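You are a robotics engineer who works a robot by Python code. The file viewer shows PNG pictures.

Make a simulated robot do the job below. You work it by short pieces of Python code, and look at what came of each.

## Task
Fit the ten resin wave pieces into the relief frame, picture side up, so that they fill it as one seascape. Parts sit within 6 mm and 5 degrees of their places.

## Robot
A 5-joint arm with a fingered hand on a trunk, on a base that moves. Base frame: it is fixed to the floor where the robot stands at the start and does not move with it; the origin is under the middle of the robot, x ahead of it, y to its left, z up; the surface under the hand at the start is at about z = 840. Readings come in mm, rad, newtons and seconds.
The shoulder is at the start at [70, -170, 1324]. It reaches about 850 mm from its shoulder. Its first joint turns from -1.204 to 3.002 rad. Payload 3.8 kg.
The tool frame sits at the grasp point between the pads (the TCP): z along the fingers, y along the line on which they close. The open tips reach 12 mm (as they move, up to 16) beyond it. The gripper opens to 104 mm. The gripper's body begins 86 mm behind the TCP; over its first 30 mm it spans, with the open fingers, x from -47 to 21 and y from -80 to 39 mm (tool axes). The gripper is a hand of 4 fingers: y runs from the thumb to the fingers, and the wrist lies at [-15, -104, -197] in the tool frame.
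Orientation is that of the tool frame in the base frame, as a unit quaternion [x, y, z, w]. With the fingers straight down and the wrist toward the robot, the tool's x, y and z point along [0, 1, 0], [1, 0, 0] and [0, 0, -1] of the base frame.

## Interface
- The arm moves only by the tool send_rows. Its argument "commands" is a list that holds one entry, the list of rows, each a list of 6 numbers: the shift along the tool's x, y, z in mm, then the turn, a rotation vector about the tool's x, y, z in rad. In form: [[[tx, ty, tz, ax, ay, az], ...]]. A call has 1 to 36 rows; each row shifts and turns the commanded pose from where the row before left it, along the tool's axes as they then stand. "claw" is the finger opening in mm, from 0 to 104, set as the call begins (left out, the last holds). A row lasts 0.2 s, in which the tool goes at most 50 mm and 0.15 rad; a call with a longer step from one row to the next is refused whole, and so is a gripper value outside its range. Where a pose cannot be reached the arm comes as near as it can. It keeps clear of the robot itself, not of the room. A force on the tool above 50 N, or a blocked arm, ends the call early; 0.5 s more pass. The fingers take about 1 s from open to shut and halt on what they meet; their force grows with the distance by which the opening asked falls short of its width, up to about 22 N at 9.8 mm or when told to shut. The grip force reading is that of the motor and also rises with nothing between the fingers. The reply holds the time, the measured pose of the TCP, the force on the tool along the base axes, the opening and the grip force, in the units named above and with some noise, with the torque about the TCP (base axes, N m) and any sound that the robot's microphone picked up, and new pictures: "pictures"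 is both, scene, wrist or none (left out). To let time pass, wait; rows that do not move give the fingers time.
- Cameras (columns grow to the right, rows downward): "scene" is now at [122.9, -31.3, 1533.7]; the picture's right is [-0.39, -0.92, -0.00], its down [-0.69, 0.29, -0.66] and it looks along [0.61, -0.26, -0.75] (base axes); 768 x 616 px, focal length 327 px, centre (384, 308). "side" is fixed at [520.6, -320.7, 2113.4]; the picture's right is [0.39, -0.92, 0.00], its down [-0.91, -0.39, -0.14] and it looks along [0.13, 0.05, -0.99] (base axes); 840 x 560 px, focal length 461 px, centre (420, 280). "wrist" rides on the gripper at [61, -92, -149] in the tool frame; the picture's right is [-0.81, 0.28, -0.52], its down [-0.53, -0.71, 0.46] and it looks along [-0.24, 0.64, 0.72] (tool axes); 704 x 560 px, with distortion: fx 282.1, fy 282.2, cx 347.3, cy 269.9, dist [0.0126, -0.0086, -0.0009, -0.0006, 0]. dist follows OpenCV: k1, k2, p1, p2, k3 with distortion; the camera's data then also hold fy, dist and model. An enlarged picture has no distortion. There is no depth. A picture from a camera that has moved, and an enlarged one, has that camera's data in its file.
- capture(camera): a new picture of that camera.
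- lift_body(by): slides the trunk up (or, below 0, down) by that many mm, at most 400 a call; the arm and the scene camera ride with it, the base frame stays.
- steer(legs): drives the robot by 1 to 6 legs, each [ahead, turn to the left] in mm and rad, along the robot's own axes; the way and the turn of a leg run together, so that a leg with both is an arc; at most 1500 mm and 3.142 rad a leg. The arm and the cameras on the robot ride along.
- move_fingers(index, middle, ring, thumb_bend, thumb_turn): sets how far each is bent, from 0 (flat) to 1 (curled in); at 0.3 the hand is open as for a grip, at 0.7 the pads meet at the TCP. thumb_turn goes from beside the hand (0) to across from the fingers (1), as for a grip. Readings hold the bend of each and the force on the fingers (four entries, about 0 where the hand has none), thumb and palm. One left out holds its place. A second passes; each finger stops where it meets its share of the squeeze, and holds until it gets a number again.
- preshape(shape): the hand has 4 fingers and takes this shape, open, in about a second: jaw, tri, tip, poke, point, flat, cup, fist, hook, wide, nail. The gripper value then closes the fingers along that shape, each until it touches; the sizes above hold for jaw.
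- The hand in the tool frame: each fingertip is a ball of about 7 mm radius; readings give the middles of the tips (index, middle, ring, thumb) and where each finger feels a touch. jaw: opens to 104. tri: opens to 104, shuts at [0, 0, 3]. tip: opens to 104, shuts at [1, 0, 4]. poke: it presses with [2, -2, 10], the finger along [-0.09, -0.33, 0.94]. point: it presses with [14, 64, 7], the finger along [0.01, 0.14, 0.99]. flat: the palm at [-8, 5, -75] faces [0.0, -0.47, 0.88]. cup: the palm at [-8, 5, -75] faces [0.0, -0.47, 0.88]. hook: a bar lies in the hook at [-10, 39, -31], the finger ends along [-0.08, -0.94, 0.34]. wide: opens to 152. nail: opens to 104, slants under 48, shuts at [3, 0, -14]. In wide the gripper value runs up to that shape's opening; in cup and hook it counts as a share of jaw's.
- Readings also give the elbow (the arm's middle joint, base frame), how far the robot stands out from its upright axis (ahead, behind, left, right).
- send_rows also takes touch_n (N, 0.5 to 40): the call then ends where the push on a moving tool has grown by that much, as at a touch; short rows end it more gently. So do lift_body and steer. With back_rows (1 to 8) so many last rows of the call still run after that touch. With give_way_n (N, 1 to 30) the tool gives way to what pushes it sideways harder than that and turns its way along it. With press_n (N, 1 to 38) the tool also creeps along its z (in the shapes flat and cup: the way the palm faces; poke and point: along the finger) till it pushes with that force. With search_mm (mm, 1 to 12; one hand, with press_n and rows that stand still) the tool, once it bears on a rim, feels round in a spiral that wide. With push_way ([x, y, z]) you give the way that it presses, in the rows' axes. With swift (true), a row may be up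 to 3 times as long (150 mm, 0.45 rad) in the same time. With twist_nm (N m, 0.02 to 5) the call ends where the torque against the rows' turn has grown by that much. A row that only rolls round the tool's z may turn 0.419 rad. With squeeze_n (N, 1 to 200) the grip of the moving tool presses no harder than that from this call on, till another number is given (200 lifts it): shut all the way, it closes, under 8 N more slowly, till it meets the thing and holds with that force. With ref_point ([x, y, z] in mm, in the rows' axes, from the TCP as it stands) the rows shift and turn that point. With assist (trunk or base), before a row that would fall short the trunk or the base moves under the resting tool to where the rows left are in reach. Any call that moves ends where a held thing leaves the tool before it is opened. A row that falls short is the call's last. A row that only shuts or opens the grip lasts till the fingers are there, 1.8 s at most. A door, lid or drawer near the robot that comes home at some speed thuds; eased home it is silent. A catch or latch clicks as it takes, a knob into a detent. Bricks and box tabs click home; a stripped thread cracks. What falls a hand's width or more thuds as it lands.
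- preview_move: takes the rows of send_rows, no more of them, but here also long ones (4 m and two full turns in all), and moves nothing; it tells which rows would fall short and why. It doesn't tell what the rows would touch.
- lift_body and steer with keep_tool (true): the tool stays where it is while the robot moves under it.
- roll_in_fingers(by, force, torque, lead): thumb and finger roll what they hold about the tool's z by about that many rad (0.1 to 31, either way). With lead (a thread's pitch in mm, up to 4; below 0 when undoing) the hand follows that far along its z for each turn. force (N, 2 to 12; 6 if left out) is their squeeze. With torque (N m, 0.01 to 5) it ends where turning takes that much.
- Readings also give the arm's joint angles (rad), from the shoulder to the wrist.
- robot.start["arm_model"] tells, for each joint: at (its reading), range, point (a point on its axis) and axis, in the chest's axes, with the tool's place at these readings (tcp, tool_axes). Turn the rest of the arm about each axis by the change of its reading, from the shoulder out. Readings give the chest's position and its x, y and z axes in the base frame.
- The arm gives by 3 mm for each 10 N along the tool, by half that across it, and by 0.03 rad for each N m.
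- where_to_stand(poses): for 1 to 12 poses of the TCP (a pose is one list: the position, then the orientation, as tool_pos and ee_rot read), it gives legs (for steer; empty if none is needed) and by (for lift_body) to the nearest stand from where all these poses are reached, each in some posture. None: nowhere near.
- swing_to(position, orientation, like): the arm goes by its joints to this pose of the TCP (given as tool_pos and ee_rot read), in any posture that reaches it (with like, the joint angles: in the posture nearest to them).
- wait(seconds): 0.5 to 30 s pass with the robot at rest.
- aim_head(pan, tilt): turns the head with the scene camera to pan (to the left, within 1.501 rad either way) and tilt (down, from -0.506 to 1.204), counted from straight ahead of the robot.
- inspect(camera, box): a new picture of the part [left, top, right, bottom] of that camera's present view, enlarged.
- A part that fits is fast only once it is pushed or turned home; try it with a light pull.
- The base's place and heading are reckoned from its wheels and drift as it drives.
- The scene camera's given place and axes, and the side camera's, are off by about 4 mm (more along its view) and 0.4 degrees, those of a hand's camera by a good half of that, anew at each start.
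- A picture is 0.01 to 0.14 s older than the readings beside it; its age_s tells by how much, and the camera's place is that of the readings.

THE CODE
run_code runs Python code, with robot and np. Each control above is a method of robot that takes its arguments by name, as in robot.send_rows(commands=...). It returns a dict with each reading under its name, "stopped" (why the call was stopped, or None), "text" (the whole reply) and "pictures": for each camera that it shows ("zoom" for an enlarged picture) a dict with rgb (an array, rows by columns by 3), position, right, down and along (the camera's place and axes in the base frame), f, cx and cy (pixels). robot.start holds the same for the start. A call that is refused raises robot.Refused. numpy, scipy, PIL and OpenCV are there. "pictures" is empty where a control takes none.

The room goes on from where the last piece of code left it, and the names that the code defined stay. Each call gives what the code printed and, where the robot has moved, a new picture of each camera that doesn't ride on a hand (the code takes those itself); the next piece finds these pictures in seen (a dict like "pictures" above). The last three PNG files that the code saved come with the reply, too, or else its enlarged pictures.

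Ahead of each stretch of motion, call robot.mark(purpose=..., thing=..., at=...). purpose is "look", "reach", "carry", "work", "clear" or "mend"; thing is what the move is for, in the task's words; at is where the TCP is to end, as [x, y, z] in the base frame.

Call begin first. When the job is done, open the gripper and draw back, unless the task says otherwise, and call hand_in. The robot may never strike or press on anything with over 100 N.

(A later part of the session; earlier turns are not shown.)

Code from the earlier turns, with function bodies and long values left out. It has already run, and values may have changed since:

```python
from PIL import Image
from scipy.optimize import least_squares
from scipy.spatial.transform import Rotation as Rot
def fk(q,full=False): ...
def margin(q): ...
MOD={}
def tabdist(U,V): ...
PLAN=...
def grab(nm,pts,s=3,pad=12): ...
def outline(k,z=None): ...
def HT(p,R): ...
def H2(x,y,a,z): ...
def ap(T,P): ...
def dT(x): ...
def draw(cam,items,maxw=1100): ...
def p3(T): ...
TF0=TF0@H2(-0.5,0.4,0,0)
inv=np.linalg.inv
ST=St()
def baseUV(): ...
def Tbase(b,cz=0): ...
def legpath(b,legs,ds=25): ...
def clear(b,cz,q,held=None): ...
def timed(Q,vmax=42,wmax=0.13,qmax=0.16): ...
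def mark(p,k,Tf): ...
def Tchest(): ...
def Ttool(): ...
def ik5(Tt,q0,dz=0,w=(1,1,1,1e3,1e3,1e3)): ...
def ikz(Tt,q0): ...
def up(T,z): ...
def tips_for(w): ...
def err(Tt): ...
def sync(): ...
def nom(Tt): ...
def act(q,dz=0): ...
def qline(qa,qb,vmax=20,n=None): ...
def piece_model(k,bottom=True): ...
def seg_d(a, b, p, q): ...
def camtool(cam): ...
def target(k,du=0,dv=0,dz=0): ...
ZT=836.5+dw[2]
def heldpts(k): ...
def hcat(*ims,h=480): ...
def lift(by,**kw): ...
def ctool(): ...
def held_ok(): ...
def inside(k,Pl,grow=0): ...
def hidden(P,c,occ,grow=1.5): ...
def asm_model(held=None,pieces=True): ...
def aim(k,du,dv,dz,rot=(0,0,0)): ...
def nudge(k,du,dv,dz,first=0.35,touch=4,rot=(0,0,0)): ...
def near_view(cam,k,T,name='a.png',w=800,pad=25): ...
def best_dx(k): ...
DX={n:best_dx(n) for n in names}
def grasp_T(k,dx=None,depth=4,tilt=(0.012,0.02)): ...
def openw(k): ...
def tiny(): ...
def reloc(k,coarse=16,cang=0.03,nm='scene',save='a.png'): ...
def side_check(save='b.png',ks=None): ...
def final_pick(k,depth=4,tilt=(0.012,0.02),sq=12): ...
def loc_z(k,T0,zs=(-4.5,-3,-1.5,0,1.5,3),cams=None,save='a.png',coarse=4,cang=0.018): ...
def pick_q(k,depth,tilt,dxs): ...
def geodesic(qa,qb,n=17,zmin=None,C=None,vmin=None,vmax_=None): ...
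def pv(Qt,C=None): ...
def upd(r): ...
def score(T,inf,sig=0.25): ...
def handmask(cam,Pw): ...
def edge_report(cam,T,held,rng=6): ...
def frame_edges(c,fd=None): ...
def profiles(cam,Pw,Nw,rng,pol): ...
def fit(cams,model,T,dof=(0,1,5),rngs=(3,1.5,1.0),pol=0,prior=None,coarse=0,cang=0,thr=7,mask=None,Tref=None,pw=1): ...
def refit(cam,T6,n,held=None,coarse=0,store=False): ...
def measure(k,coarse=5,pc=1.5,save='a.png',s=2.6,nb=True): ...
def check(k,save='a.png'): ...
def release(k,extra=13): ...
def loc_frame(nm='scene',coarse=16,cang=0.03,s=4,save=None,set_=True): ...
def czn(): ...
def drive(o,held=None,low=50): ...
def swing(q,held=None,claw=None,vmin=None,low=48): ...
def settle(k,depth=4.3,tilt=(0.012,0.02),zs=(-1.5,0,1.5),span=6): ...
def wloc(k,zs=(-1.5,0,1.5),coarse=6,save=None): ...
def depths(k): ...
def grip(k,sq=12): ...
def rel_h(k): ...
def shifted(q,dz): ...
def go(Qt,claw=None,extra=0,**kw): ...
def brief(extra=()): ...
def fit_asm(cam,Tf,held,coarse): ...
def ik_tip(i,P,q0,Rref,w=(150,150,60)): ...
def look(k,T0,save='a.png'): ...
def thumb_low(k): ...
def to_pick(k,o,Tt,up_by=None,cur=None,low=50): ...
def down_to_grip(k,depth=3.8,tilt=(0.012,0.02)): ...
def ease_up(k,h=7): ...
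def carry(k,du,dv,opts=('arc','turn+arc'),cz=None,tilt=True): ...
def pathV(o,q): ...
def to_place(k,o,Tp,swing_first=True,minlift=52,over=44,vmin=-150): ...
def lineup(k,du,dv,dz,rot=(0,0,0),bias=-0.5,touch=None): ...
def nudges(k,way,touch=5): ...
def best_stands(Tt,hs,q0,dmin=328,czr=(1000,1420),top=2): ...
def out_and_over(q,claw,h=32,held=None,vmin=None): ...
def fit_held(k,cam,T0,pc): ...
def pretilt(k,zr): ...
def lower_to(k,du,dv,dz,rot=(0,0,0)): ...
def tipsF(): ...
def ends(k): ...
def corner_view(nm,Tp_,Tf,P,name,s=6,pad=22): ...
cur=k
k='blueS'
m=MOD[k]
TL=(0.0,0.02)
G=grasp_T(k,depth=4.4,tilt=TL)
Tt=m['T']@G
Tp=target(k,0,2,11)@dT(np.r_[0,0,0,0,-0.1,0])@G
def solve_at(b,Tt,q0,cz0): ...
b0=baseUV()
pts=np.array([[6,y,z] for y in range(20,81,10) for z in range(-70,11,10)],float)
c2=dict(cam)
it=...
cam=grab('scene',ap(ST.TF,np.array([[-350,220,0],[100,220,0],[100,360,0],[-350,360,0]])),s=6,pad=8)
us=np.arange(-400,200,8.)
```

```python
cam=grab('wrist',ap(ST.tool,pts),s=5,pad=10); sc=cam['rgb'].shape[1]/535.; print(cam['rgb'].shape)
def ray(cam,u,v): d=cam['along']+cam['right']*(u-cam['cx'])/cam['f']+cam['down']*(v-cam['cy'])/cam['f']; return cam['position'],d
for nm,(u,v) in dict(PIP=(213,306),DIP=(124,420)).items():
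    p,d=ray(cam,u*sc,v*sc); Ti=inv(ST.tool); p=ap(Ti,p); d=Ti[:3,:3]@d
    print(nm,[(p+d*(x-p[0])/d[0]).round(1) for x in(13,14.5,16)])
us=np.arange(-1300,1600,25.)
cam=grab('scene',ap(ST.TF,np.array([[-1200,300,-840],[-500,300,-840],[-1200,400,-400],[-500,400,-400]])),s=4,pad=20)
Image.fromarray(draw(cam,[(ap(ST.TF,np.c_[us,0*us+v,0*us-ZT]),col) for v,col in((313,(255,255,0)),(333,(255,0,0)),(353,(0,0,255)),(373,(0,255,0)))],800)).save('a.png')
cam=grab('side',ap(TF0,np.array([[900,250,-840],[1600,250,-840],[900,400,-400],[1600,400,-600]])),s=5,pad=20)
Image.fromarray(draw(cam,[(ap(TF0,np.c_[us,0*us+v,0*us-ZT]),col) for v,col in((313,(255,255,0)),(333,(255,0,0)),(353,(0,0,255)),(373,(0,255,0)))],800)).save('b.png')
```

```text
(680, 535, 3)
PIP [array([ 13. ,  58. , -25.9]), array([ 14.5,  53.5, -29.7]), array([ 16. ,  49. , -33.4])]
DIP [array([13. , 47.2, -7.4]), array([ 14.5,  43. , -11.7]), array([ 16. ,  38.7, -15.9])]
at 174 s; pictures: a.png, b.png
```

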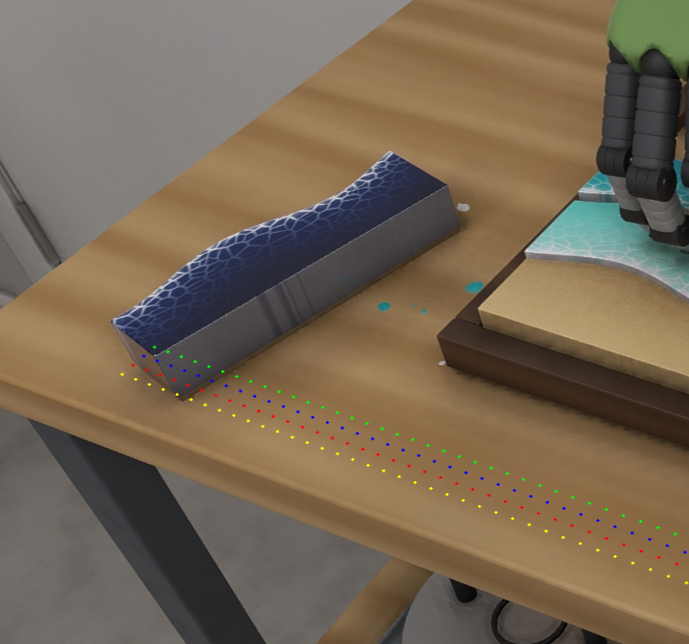

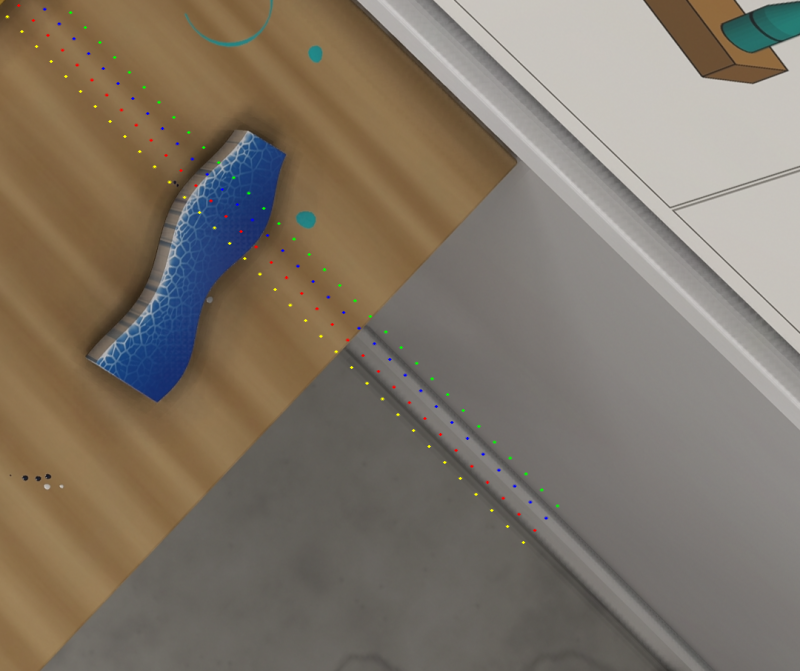

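```python
sync(); BY=198
Th=up(Tt,44); Th[1,3]-=14
qh,e=ik5(Th,np.array([.79,.83,.59,-1.21,1.07]),dz=BY,w=(1,1,1,300,300,300)); print(qh,e[:3],np.degrees(e[3:]))
C=Tchest().copy(); C[2,3]+=BY
print('after lift',clear(baseUV(),czn()+BY,ST.qc))
Qg=geodesic(ST.qc,qh,17,zmin=fk(qh)[0][2]+8,C=C,vmin=-150); Qt=timed(Qg,wmax=0.138)
for x in Qt[::2]:
    T=C@HT(*fk(x)); print(x.round(2),T[:3,3].round(),T[:3,2].round(2),clear(baseUV(),czn()+BY,x).round())
print(len(Qt),clear(baseUV(),czn()+BY,qh)); tiny()
```

```text
[ 0.76  0.83  0.7  -1.31  1.09] [-4.55  3.42 -0.85] [ 0.11 -0.95 -0.52]
after lift [160.89 228.48  28.67 328.77]
[-1.    2.36  0.87  1.73  0.83] [-66.  -1. 243.] [ 0.13 -0.04 -0.99] [161. 228.  29. 329.]
[-0.95  2.32  1.01  1.57  0.92] [-67. -15. 223.] [ 0.12 -0.05 -0.99] [172. 208.  35. 329.]
[-0.86  2.24  1.27  1.26  1.1 ] [-71. -45. 186.] [ 0.09 -0.07 -0.99] [201. 171.  51. 329.]
[-0.81  2.18  1.48  0.94  1.26] [-77. -74. 154.] [ 0.07 -0.08 -0.99] [234. 139.  64. 329.]
[-0.79  2.12  1.67  0.63  1.41] [ -83. -100.  126.] [ 0.05 -0.09 -0.99] [272. 111.  57. 329.]
[-0.79  2.07  1.83  0.31  1.55] [ -84. -123.  102.] [ 0.02 -0.09 -1.  ] [294.  87.  51. 329.]
[-0.79  2.02  2.   -0.    1.67] [ -78. -140.   84.] [-0.01 -0.08 -1.  ] [287.  70.  44. 329.]
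[-0.79  1.92  2.15 -0.32  1.74] [ -66. -151.   75.] [-0.07 -0.07 -1.  ] [279.  60.  36. 329.]
[-0.78  1.77  2.29 -0.64  1.76] [ -48. -152.   74.] [-0.14 -0.03 -0.99] [273.  59.  43. 329.]
[-0.74  1.55  2.4  -0.93  1.72] [ -26. -141.   74.] [-0.19  0.02 -0.98] [277.  59.  96. 329.]
[-0.66  1.31  2.45 -1.19  1.65] [  -8. -120.   74.] [-0.21  0.08 -0.97] [297.  57. 157. 329.]
[-0.51  1.07  2.44 -1.44  1.57] [  0. -96.  75.] [-0.2   0.14 -0.97] [331.  56. 225. 329.]
[-0.28  0.86  2.35 -1.69  1.47] [ -8. -72.  73.] [-0.15  0.15 -0.98] [320.  57. 255. 329.]
[ 0.02  0.72  2.12 -1.88  1.38] [-41. -34.  75.] [-0.08  0.1  -0.99] [289.  60. 242. 329.]
[ 0.25  0.69  1.81 -1.9   1.34] [-72.  22.  76.] [-0.03  0.05 -1.  ] [235.  61. 233. 329.]
[ 0.42  0.71  1.49 -1.81  1.31] [-83.  88.  76.] [-0.01  0.03 -1.  ] [168.  61. 229. 329.]
[ 0.56  0.76  1.18 -1.65  1.25] [-79. 158.  77.] [-0.    0.02 -1.  ] [ 97.  62. 227. 329.]
[ 0.7   0.81  0.86 -1.43  1.15] [-59. 223.  74.] [-0.    0.01 -1.  ] [ 32.  59. 229. 329.]
[ 0.76  0.83  0.7  -1.31  1.09] [-44. 249.  68.] [-0.    0.01 -1.  ] [  6.  53. 215. 329.]
37 [  6.25  53.19 215.27 328.77]
at 174 s; pictures: scene, side, a.png
```

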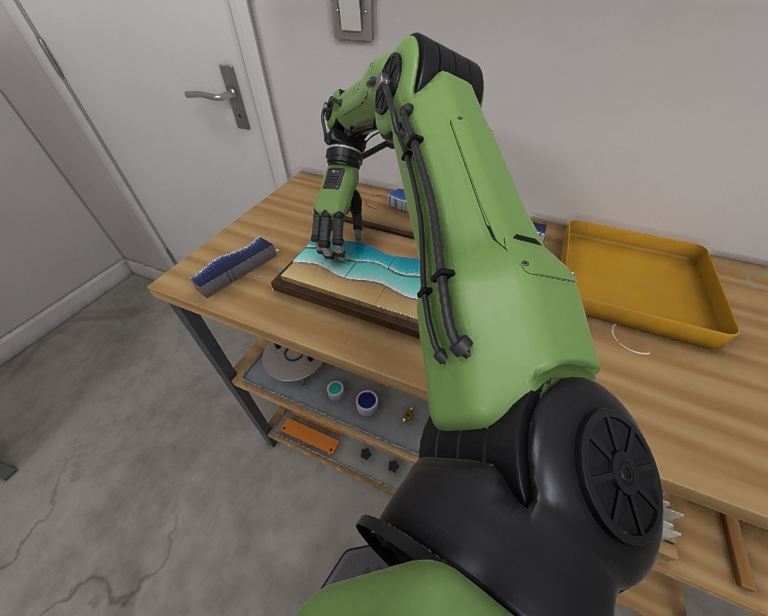

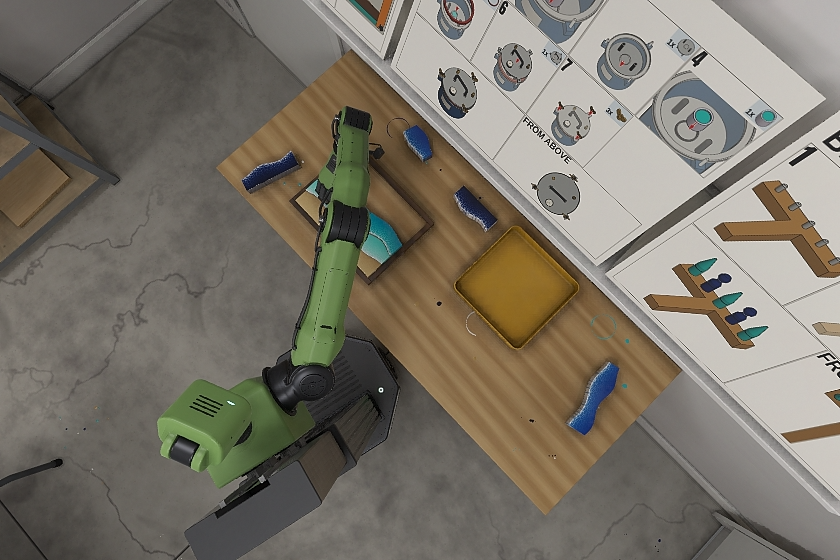

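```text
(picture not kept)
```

```python
mark('clear',cur,up(Ttool(),BY)); lift(BY); assert not ST.r['stopped']
ST.useasm=False; ST.TF[2,3]=ZT; n=loc_frame(); print(n); 
if n>100:
    sync(); ST.Ep[:]=0; ST.ER=np.eye(3)
    Th=up(Tt,46); Th[1,3]-=21
    qh,e=ik5(Th,qh,w=(1,2,1,150,150,150)); print(qh,e[:3],np.degrees(e[3:]))
    Qt=timed(geodesic(ST.qc,qh,17,zmin=fk(qh)[0][2]+8,C=Tchest(),vmin=-150),wmax=0.138); cl=np.array([clear(baseUV(),czn(),x) for x in Qt]); print(len(Qt),cl.min(0))
    assert len(Qt)<=37 and cl[:,0].min()>12 and cl[:,1].min()>52 and cl[:,2].min()>15
    mark('reach',k,Tt); go(Qt,claw=69)
    T,cams=loc_z(k,ST.TF@MOD[k]['T'],zs=(-1.5,0,1.5),coarse=7)
```

```text
t 176.7  | tool [-66.4  -1.1 243.7] yaw -179.5 | base [ 290. -535.] 78.5 cz 1255.0 | F [0.0, 0.2, 0.4] w 61.8 0.1
scene frame moved by [ 0.85 -1.03] -0.06 deg inl 260 [333]
260
[ 0.7   0.83  0.8  -1.39  1.12] [-2.73  0.43 -0.47] [ 0.54 -2.31 -1.23]
36 [ 16.21  54.53  28.3  327.45]
t 184.3  | tool [-40.3 237.6  71.8] yaw -16.1 | base [ 289. -533.] 78.5 cz 1255.0 | F [1.1, 0.4, 0.4] w 67.8 0.0
Traceback (most recent call last):
  File "code53", line 5, in loc_z
    T,inf=fit(cams,piece_model(k),T0@H2(0,0,0,z),coarse=coarse,cang=cang,rngs=(1.0,),mask=handmask)
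          ~~~^^^^^^^^^^^^^^^^^^^^^^^^^^^^^^^^^^^^^^^^^^^^^^^^^^^^^^^^^^^^^^^^^^^^^^^^^^^^^^^^^^^^^^
  File "code66", line 14, in fit
    P,N=get(cam,Ta); P,N=P[::2],N[::2]; s,G,_,_=profiles(cam,ap(Ta,P),N@Ta[:3,:3].T,coarse*1.45,pol); G=np.minimum(G,30)
        ~~~^^^^^^^^
  File "code66", line 7, in get
    kp=mask(cam,ap(T,P)); P,N=P[kp],N[kp]
  File "code62", line 8, in handmask
    mk=np.zeros((h,w),np.uint8); r_=ray(dict(W0,position=np.zeros(3),right=np.array([1.,0,0]),down=np.array([0,1.,0]),along=np.array([0,0,1.])),CORE)
                                    ~~~^^^^^^^^^^^^^^^^^^^^^^^^^^^^^^^^^^^^^^^^^^^^^^^^^^^^^^^^^^^^^^^^^^^^^^^^^^^^^^^^^^^^^^^^^^^^^^^^^^^^^^^^^^^^^^
TypeError: ray() missing 1 required positional argument: 'v'
at 184 s; pictures: scene, side, 1131_zoom.png, 1132_zoom.png, 1143_zoom.png
```

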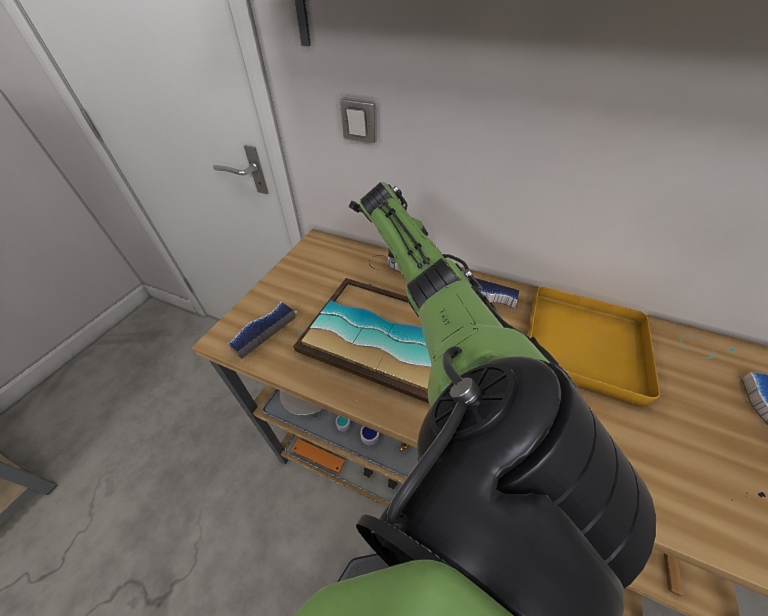

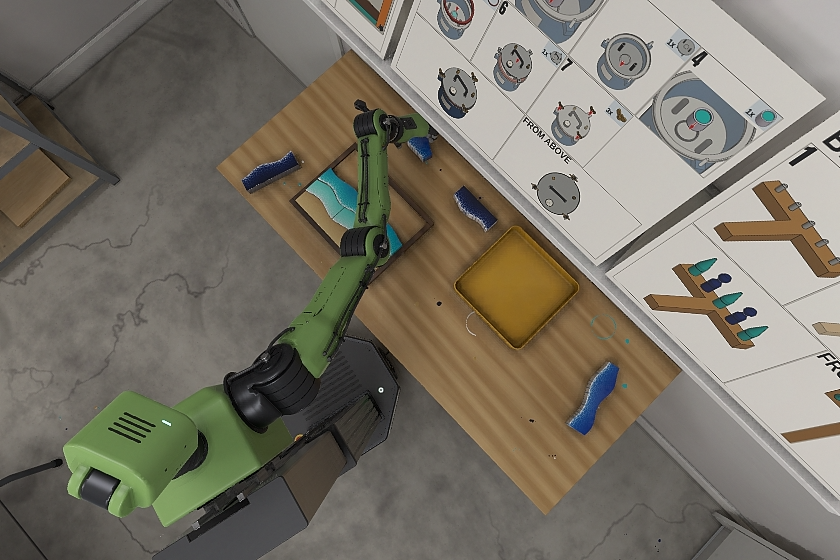

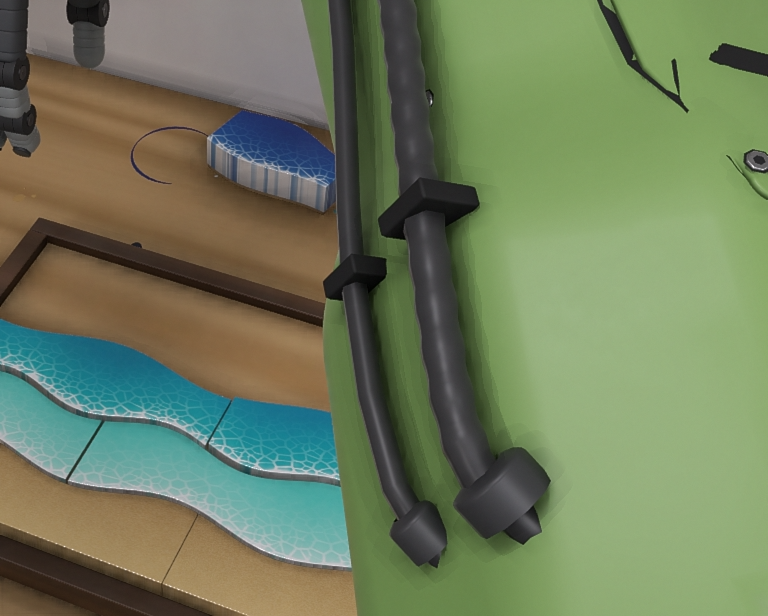

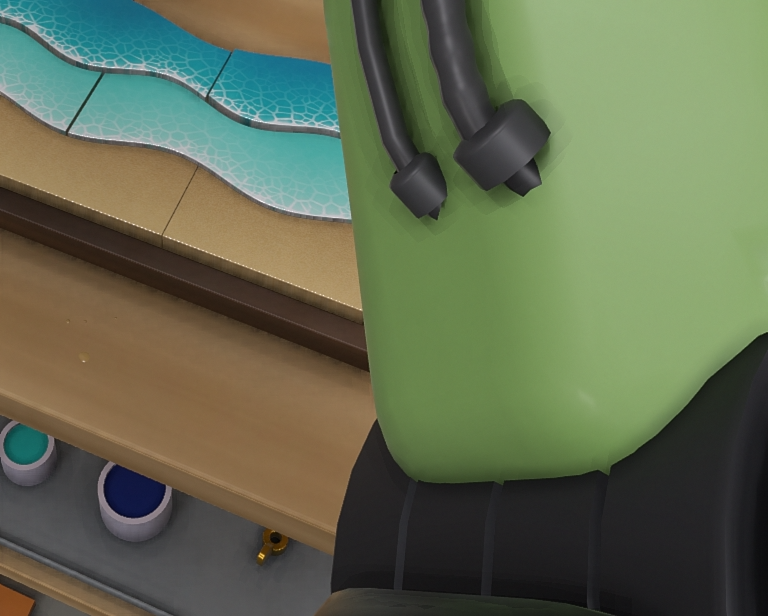

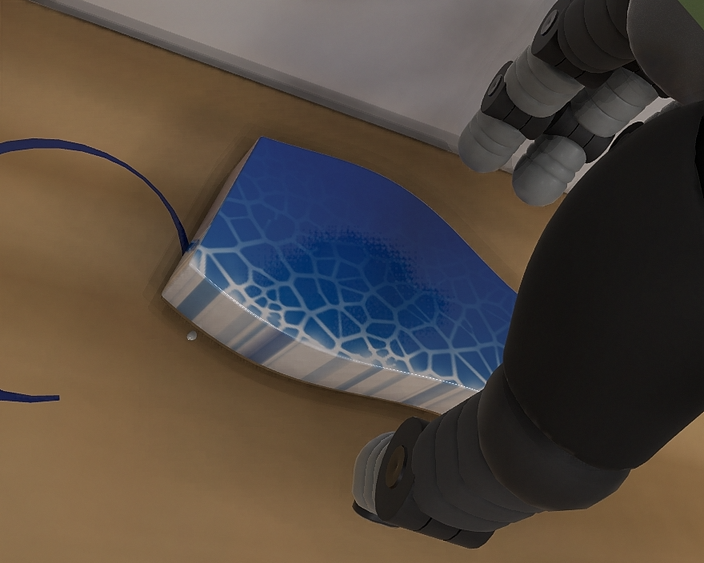

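```python
import linecache
def findsrc(name):
    out=[]
    for i in range(1,130):
        L=linecache.getlines('code%d'%i)
        for j,l in enumerate(L):
            if l.startswith('def %s('%name):
                e=j+1
                while e<len(L) and L[e].startswith((' ','\t')): e+=1
                out.append((i,''.join(L[j:e])))
    return out
for i,s_ in findsrc('ray'): print(i,s_)
print([ (n,len(findsrc(n))) for n in ('ends','tipsF','lower_to','solve_at','corner_view')]); tiny()
```

```text
2 def ray(cam,uv):
    uv=np.asarray(uv,float)
    x=(uv[...,0]-cam['cx'])/cam['f']; y=(uv[...,1]-cam['cy'])/cam.get('fy',cam['f'])
    if 'dist' in cam and cam['dist'] is not None:
        k1,k2,p1,p2,k3=cam['dist']; x0,y0=x.copy(),y.copy()
        for i in range(8):
            r2=x*x+y*y; s=1+k1*r2+k2*r2*r2+k3*r2**3
            x,y=(x0-(2*p1*x*y+p2*(r2+2*x*x)))/s,(y0-(p1*(r2+2*y*y)+2*p2*x*y))/s
    return cam['along']+x[...,None]*cam['right']+y[...,None]*cam['down']

121 def ray(cam,u,v): d=cam['along']+cam['right']*(u-cam['cx'])/cam['f']+cam['down']*(v-cam['cy'])/cam['f']; return cam['position'],d

[('ends', 1), ('tipsF', 1), ('lower_to', 1), ('solve_at', 2), ('corner_view', 1)]
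at 184 s; pictures: a.png
```

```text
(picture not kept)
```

```python
exec(findsrc('ray')[0][1])
T0=ST.TF@MOD[k]['T']; cam=grab('wrist',ap(T0,np.vstack([outline(k),outline(k,0)])),s=3,pad=45)
for z in (-2,0,2):
    T,inf=fit([cam],piece_model(k),T0@H2(0,0,0,z),coarse=7,cang=0.03,rngs=(1.0,0.7),mask=handmask); print(z,p3(inv(T0)@T),round(score(T,inf)),inf['of'])
T,cams=loc_z(k,T0,zs=(-1.5,0,1.5),cams=[cam],coarse=7,save=None)
TFw=H2(*p3(T),T[2,3])@inv(MOD[k]['T']); us=np.arange(-150,60,6.)
Image.fromarray(draw(cam,[(ap(T,piece_model(k)(ap(inv(T),cam['position']))[0][::2]),(255,0,0)),(ap(TFw,np.c_[us,0*us+326,0*us]),(0,255,0))],700)).save('a.png')
side_check()
```

```text
-2 [-0.12  0.88  0.  ] 137 [204]
0 [-0.27 -0.63 -0.01] 157 [202]
2 [-0.46 -1.78 -0.  ] 149 [201]
   blueS [(107, [-0.5, -1.6, 1.4]), (106, [-0.5, -1.6, 1.4]), (106, [-0.5, -1.6, 1.4])] [122]
side: frame [ 0.09 -0.35] 0.01 216 [422]
   sandS [3.09 3.85] 0.54 inl 53 [200] | held [1.1 1.6]
   sandL [0.17 0.34] 0.08 inl 170 [265] | held [0.6  0.42]
   aquaS [-0.98  0.66] -0.25 inl 190 [190] | held [-1.   0.9]
   aquaL [-0.08  1.26] 0.69 inl 116 [256] | held [0.17 1.11]
   tealS [1.13 1.86] -0.65 inl 98 [198] | held [1.  1.6]
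   tealL [-0.35  2.04] -1.18 inl 195 [251] | held [0.6 1.3]
at 184 s; pictures: a.png, b.png
```

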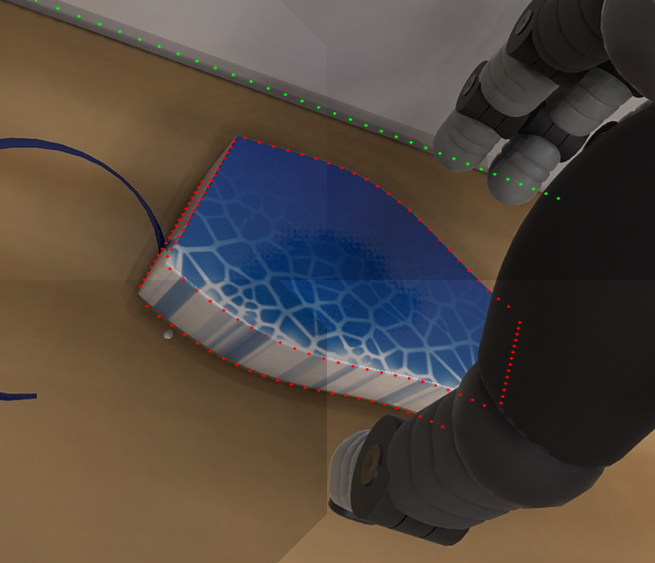

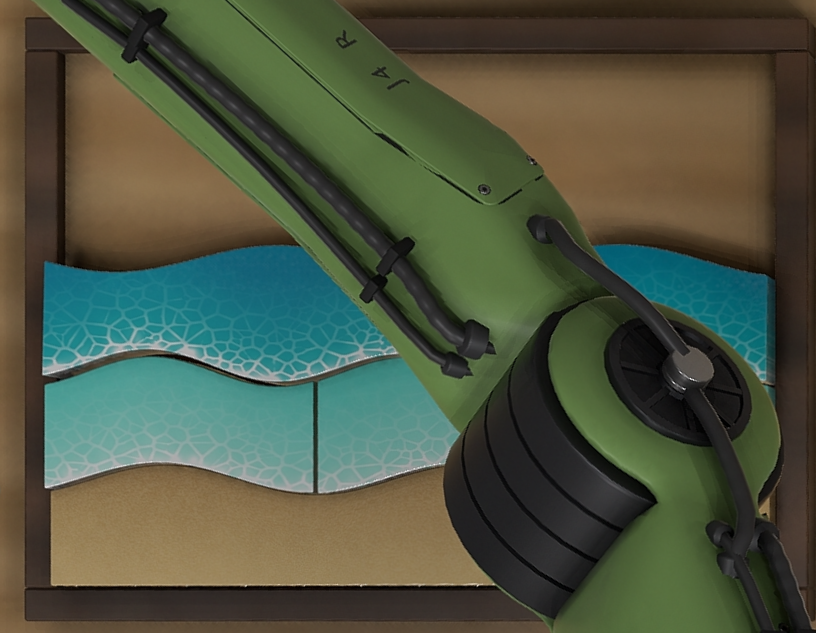

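```python
MOD['tealL']['T']=target('tealL',0.1,1.9)@H2(0,0,np.radians(-1.15),0)
T,inf=fit([cam],piece_model(k),T0@H2(0,0,0,0.8),coarse=5,cang=0.02,rngs=(1.0,0.7),mask=handmask); ST.TF=H2(*p3(T),T[2,3])@inv(MOD[k]['T'])
sync(); print(ST.Ep,np.degrees(Rot.from_matrix(ST.ER).as_rotvec()))
TL=(0.0,0.02); Tt=MOD[k]['T']@H2(0,-1.0,0,0)@grasp_T(k,depth=4.4,tilt=TL)
for h in (30,38,46):
    q,e=ik5(nom(up(Tt,h)),ST.qc,w=(1,1,1,200,200,200)); Ta=up(act(q),-h); print(h,q,e[:3],np.degrees(e[3:]),(m['h']-ap(inv(m['T'])@Ta,tips_for(DX[k][2]))[:,2]).round(1), ap(Ta,[[14,66,-28],[-36,66,-28]])[:,1])
tiny()
```

```text
[ 1.53 -1.15  1.05] [-0.11 -0.   -0.04]
30 [ 0.78  0.83  0.61 -1.22  1.08] [ 0.2  -0.17  0.05] [-0.    0.09  0.05] [5.9 6.1 2.6 4.3] [325.73 313.04]
38 [ 0.79  0.84  0.63 -1.25  1.08] [-0.18  0.15 -0.04] [ 0.   -0.08 -0.04] [6.  6.1 2.5 4.5] [326.05 313.27]
46 [ 0.79  0.84  0.64 -1.27  1.07] [-0.51  0.43 -0.1 ] [ 0.01 -0.23 -0.13] [6.1 6.1 2.5 4.5] [326.32 313.47]
at 184 s; pictures: scene, side, a.png
```

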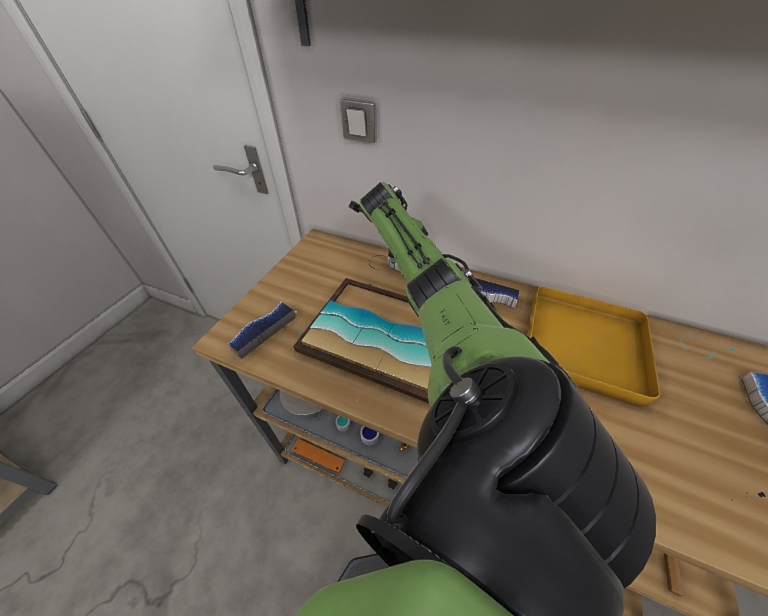

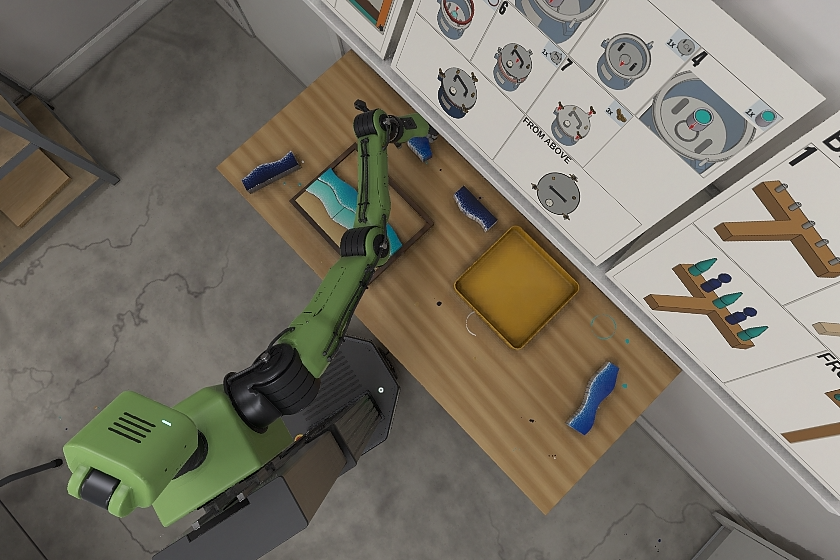

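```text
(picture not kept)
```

```python
def wfix(k,save=None):
    """place of a lying piece at the present table height"""
    T0=ST.TF@MOD[k]['T']; cam=grab('wrist',ap(T0,np.vstack([outline(k),outline(k,0)])),s=3,pad=25); out=[]
    for z in (-2,-1,0,1,2):
        T,inf=fit([cam],piece_model(k),T0@H2(0,0,0,z),coarse=4,cang=0.018,rngs=(1.0,0.7),mask=handmask); out.append((score(T,inf),z,T))
    s_,z,T=max(out,key=lambda t:t[0]); print('  ',[(z_,round(a)) for a,z_,_ in out],inf['of'],p3(inv(T0)@T)); ST.TF=H2(*p3(T),T[2,3])@inv(MOD[k]['T'])
    print('   depths',depths(k),'tool',(inv(MOD[k]['T'])@Ttool())[:3,3],'table',ST.TF[2,3].round(1))
    if save: Image.fromarray(draw(cam,[(ap(T,piece_model(k)(ap(inv(T),cam['position']))[0][::2]),(255,0,0))],600)).save(save)
q,e=ik5(nom(up(Tt,33)),ST.qc,w=(1,1,1,200,200,200)); go(qline(ST.qc,q,vmax=10),touch_n=6); assert not ST.r['stopped']
wfix(k); e=(inv(MOD[k]['T'])@Ttool())[:3,3]; assert abs(e[1]-0.2)<3.5 and abs(e[0])<4
lift(depths(k)[3]-4.4); wfix(k,'a.png')
```

```text
t 185.8  | tool [-40.  259.1  58.4] yaw -14.8 | base [ 294. -531.] 78.8 cz 1255.0 | F [-0.6, 0.5, 1.1] w 67.8 0.0
   [(-2, 126), (-1, 134), (0, 131), (1, 119), (2, 108)] [161] [-0.25  1.32  0.  ]
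   depths [-28.41 -28.26 -31.84 -29.93] tool [-0.44 -0.79 59.35] table 839.6
t 186.9  | tool [-40.8 257.6  25.4] yaw -15.1 | base [ 291. -533.] 78.6 cz 1221.0 | F [0.0, 0.7, -0.2] w 67.8 0.1
   [(-2, 104), (-1, 109), (0, 114), (1, 116), (2, 112)] [144] [-0.83 -0.27 -0.  ]
   depths [6.5  6.71 3.19 5.  ] tool [-0.23 -0.87 24.43] table 840.6
at 187 s; pictures: scene, side, a.png
```

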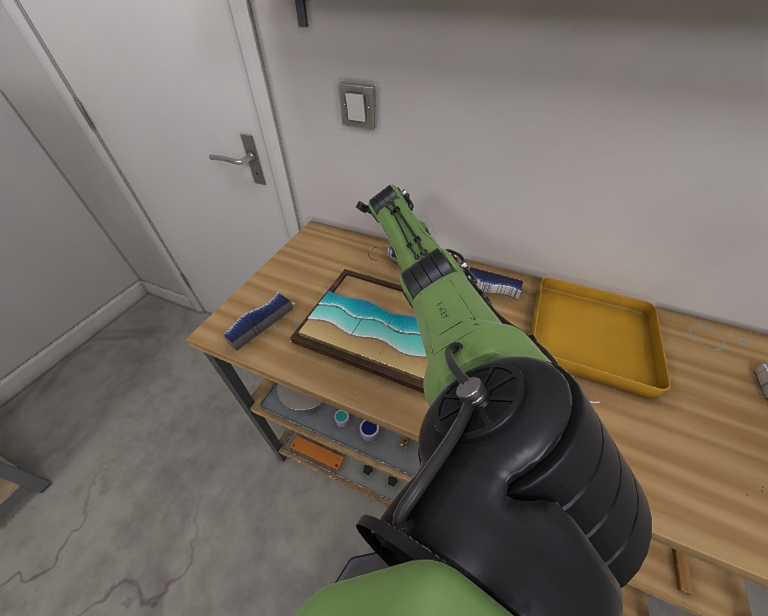

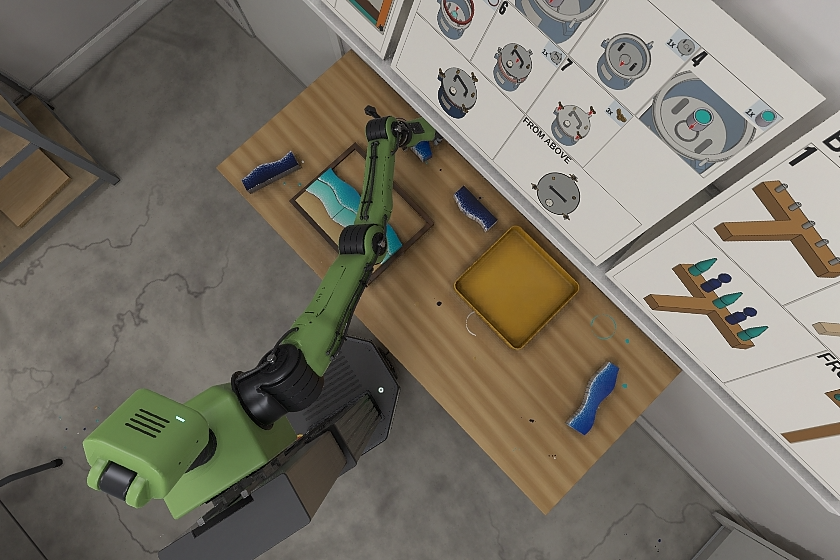

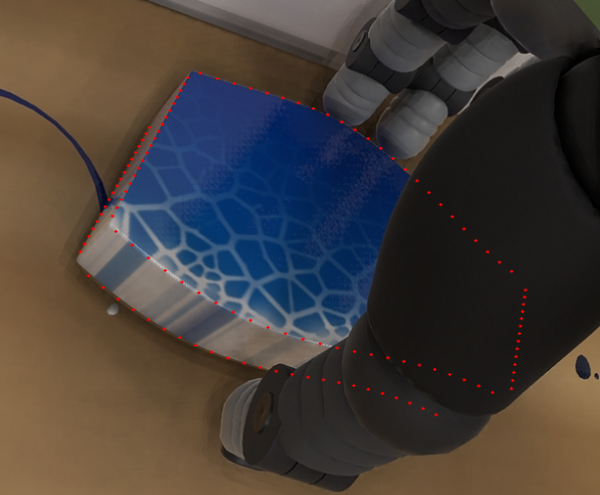

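```python
grip(k); mark('carry',k,target(k,0,2,12)@inv(ST.G))
ok=ease_up(k); print(ok, ST.r['finger forces'], thumb_low(k), rel_h(k), ST.G)
Tp,o=carry(k,1,3,opts=['arc','turn+arc','arc+turn'])
b0=baseUV()
for a,t in [(0,0),(0,.06),(0,.1),(0,.14),(-30,.1),(-30,.16),(-60,.2)]:
    b=legpath(b0,[[a,t]])[-1]; s=solve_at(b,Tp,np.array([.3,.67,1.3,-1.5,1.25]),1340); print((a,t),round(tabdist(b[0],b[1])),s,round(margin(s[1]),2))
```

```text
t 188.4  | tool [-38.7 256.9  22.2] yaw -15.1 | base [ 292. -533.] 78.6 cz 1221.0 | F [0.0, 0.5, -0.2] w 48.0 12.1
    fingertips [[5.7, 31.2, 3.8], [-10.4, 30.9, 4.3], [-27.8, 27.1, -0.3], [0.3, -31.4, 3.1]]
    finger forces [7.7, 3.3, 0.5, 0.0, 11.3, 0.0]
  pushed by [ 0.77 -1.61] -0.2
blueS in hand moved by [-0.12  0.23 -1.47] [-1.31  0.39  0.03] score [61, 59, 59] of [71]
  touch in piece [[-5.7, 27.7, 20.6], [10.0, 26.3, 19.9], [26.4, 20.8, 23.6], [-0.9, -27.6, 20.0]] h 26.7
t 189.5  | tool [-39.6 259.8  29.4] yaw -15.0 | base [ 292. -533.] 78.6 cz 1221.0 | F [0.6, -0.1, -1.2] w 47.5 11.6
   [7.7, 3.5, 0.7, 0.0, 11.7, 0.0] [[5.7, 31.2, 3.8], [-10.4, 30.9, 4.3], [-28.3, 25.9, 0.1], [0.3, -31.4, 3.1]]
blueS in hand moved by [-0.27 -1.01  0.42] [-0.03  0.26 -0.3 ] score [64, 61, 60, 59, 59] of [71]
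True [7.7, 3.5, 0.7, 0.0, 11.7, 0.0] 10.450811571172924 13.449188428827076 [[-1.   -0.    0.01  0.19]
 [-0.    1.    0.02 -1.06]
 [-0.01  0.02 -1.   23.23]
 [ 0.    0.    0.    1.  ]]
arc cost 2.5 [[-106.0, 0.3477]] [ 397. -536.] 98.5 cz 1380 [ 0.4   0.74  0.82 -1.28  1.36] dmin 327
arc+turn cost 3.9 [[-91.8, 0.016], [0.0, 0.2986]] [ 382. -550.] 96.6 cz 1380 [ 0.4   0.74  0.83 -1.27  1.34] dmin 327
turn+arc cost 4.8 [[0.0, -0.2986], [-93.2, 0.6132]] [ 382. -550.] 96.6 cz 1380 [ 0.4   0.74  0.83 -1.27  1.34] dmin 327
  release height 13.4 tilt -5.7
(0, 0) 327 (np.float64(47.618917018479046), array([ 0.54,  0.7 ,  1.66, -2.01,  1.02]), 1152) -0.0
(0, 0.06) 327 (np.float64(7.477219691494705e-27), array([ 0.33,  0.7 ,  1.54, -1.78,  1.19]), 1258) 0.23
(0, 0.1) 327 (np.float64(8.028001395343049e-26), array([ 0.24,  0.69,  1.43, -1.62,  1.28]), 1320) 0.39
(0, 0.14) 327 (np.float64(5.968129297624598e-27), array([ 0.19,  0.68,  1.32, -1.5 ,  1.35]), 1364) 0.51
(-30, 0.1) 332 (np.float64(6.182463313675796e-25), array([ 0.41,  0.72,  1.47, -1.79,  1.17]), 1237) 0.22
(-30, 0.16) 331 (np.float64(8.967437474296058e-27), array([ 0.28,  0.7 ,  1.28, -1.54,  1.3 ]), 1335) 0.47
(-60, 0.2) 334 (np.float64(2.4645109995822463e-26), array([ 0.35,  0.72,  1.2 , -1.54,  1.29]), 1322) 0.47
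at 190 s; pictures: scene, side, a.png
```

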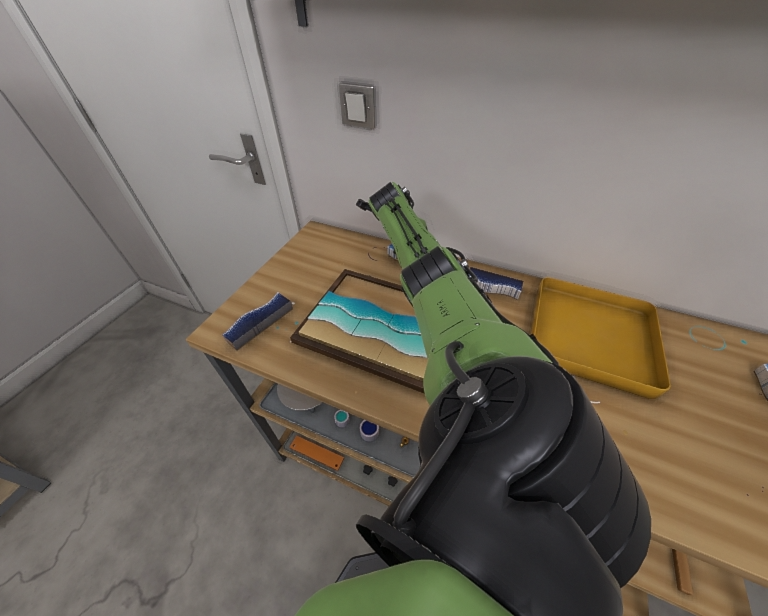

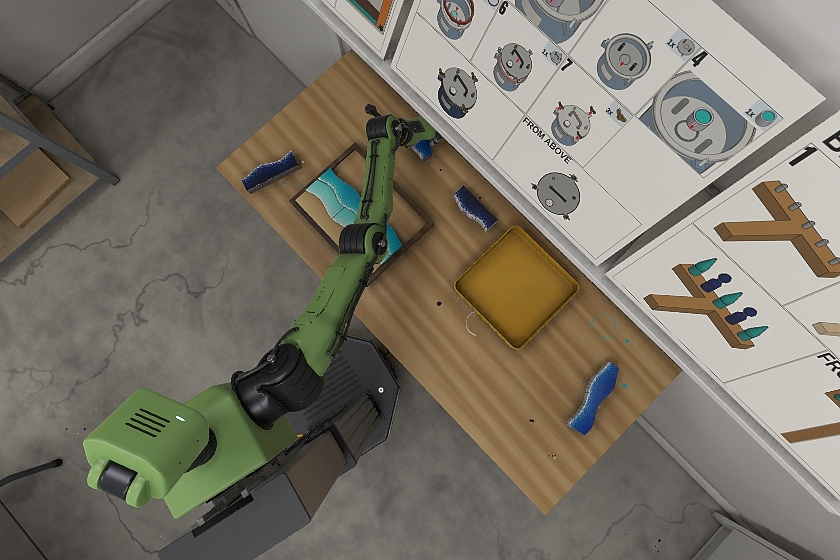

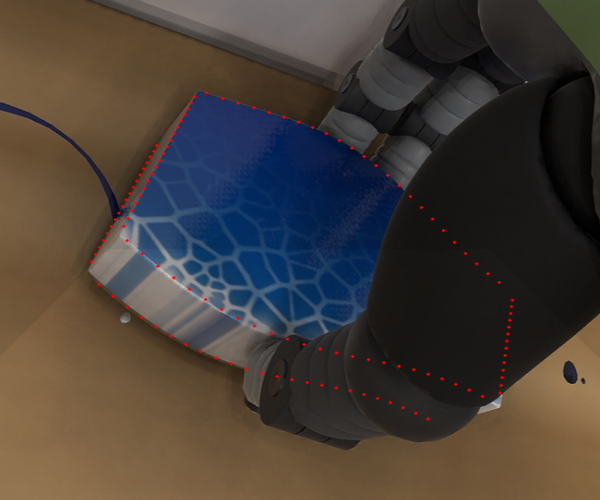

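```python
for tl in (0,-0.03,-0.06):
    Tp=target(k,2,2,13.4)@dT(np.r_[0,0,0,0,tl,0])@inv(ST.G)
    for a,t in [(0,0),(0,.05),(0,.1)]:
        b=legpath(b0,[[a,t]])[-1]; s=solve_at(b,Tp,np.array([.3,.67,1.3,-1.5,1.25]),1340); print(tl,(a,t),round(s[0],2),s[1:],round(margin(s[1]),2))
tiny()
```

```text
0 (0, 0) 0.0 (array([ 0.35,  0.66,  1.62, -1.76,  1.21]), 1244) 0.25
0 (0, 0.05) 0.0 (array([ 0.23,  0.66,  1.49, -1.57,  1.32]), 1318) 0.44
0 (0, 0.1) 0.0 (array([ 0.16,  0.66,  1.37, -1.42,  1.4 ]), 1368) 0.59
-0.03 (0, 0) 0.0 (array([ 0.42,  0.68,  1.65, -1.88,  1.14]), 1203) 0.13
-0.03 (0, 0.05) 0.0 (array([ 0.26,  0.67,  1.51, -1.63,  1.28]), 1300) 0.38
-0.03 (0, 0.1) 0.0 (array([ 0.18,  0.67,  1.39, -1.48,  1.37]), 1357) 0.53
-0.06 (0, 0) 3.09 (array([ 0.54,  0.7 ,  1.69, -2.02,  1.04]), 1146) -0.01
-0.06 (0, 0.05) 0.0 (array([ 0.29,  0.68,  1.54, -1.71,  1.24]), 1278) 0.3
-0.06 (0, 0.1) 0.0 (array([ 0.2 ,  0.68,  1.4 , -1.54,  1.33]), 1343) 0.47
at 190 s; pictures: a.png
```

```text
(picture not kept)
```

```python
Tp=target(k,2.5,5,13.4)@inv(ST.G); mark('carry',k,Tp)
sync(); q,dz=ikz(nom(Tp),np.array([.35,.66,1.62,-1.76,1.21])); print(q,dz,czn())
lift(max(dz+44,50)); assert held_ok()
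sync(); Qt=timed(geodesic(ST.qc,q,11,C=Tchest())); cl=np.array([clear(baseUV(),czn(),x,heldpts(k)) for x in Qt]); print(len(Qt),cl[:,0].round(),cl[:,1].min())
assert np.all(np.diff(cl[:4,0])>-0.5) and cl[:,1].min()>55
go(Qt); assert held_ok(); ST.useasm=False; measure(k,pc=2.5,coarse=8)
```

```text
[ 0.36  0.66  1.61 -1.76  1.2 ] 21.848662095161764 1221.0
t 190.9  | tool [-39.9 259.3  94. ] yaw -15.2 | base [ 292. -533.] 78.6 cz 1286.0 | F [-0.8, -0.5, -1.2] w 47.5 12.2
10 [ -4.   4.  20.  47.  76. 107. 140. 175. 199. 211.] 70.90092773784284
t 193.2  | tool [-100.7   46.7   93.3] yaw -0.1 | base [ 292. -533.] 78.6 cz 1286.0 | F [-0.3, 0.7, -1.2] w 47.2 12.1
blueS in hand moved by [-0.04 -0.01 -0.63] [-0.39 -0.24 -0.26] score [59, 58, 57, 56, 56] of [71]
frame moved by [ 1.35 -1.26  0.12] [-0.    0.    0.09] score [93, 92, 91] of [257]
   tealS off its place [1.43 2.03] -0.75 deg score 165 of 192 | before [1.  1.6]
   tealL off its place [0.19 2.1 ] -1.14 deg score 163 of 229 | before [0.1 1.9]
>> blueS to its place: U 0.86 V 3.99 z 55.05 deg [-0.67 -0.07 -0.53]
at 193 s; pictures: scene, side, a.png
```

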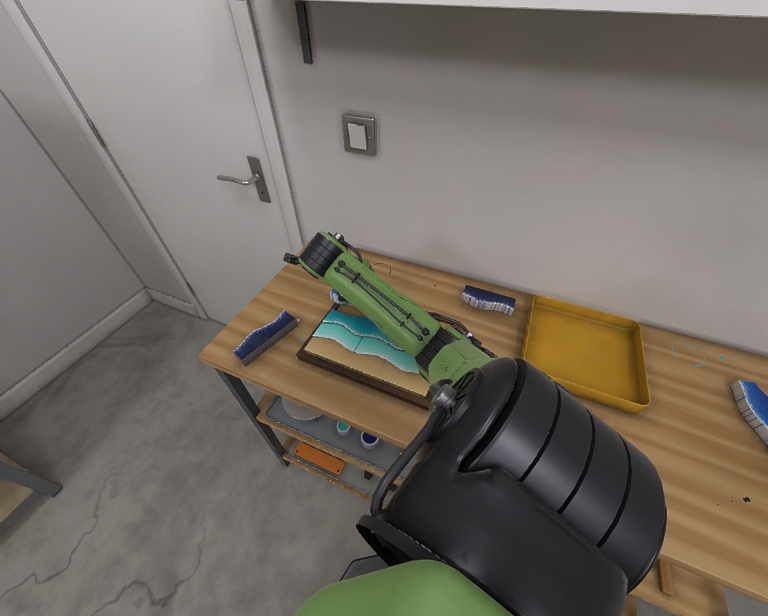

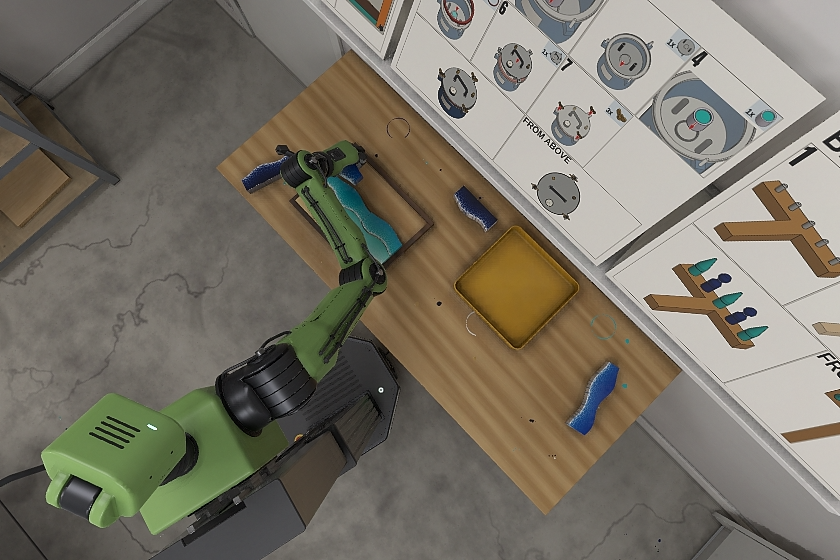

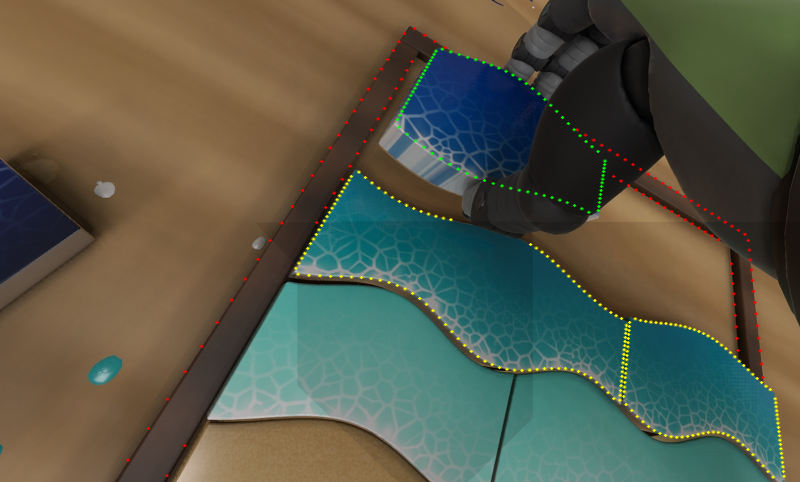

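```python
lower_to(k,2.0,6.5,15.3); measure(k); print(tipsF(),rel_h(k)); ends(k)
```

```text
exact: height after arm 56.7 trunk -41.4 [ 0.35  0.66  1.62 -1.75  1.2 ]
t 194.1  | tool [-101.2   50.5   96.5] yaw 0.3 | base [ 290. -532.] 78.5 cz 1286.0 | F [0.7, 0.8, -1.4] w 47.2 12.1
t 195.3  | tool [-101.2   51.6   54.3] yaw 0.3 | base [ 290. -532.] 78.5 cz 1245.0 | F [-0.6, -0.4, -1.5] w 47.2 12.3
blueS in hand moved by [-0.07 -0.22  0.66] [ 1.18 -0.19  0.09] score [64, 63, 49] of [70]
frame moved by [-0.99  1.64  0.29] [0.   0.01 0.01] score [59, 58, 58] of [214]
   tealS off its place [1.42 2.2 ] -0.69 deg score 146 of 171 | before [1.  1.6]
   tealL off its place [0.31 2.04] -1.11 deg score 143 of 219 | before [0.1 1.9]
>> blueS to its place: U 2.61 V 5.95 z 16.47 deg [ 1.3  -0.23  0.03]
[[-106.1   81.3   36.9]
 [ -89.5   80.3   36.2]
 [ -72.9   75.9   40.5]
 [-101.    18.2   36. ]] 12.663848495416376
  bottom corners [[-146.9, 25.1, 15.7], [-146.9, 67.5, 16.7], [-47.9, 33.9, 16.3], [-47.9, 65.6, 17.0]]
at 195 s; pictures: scene, side, a.png
```

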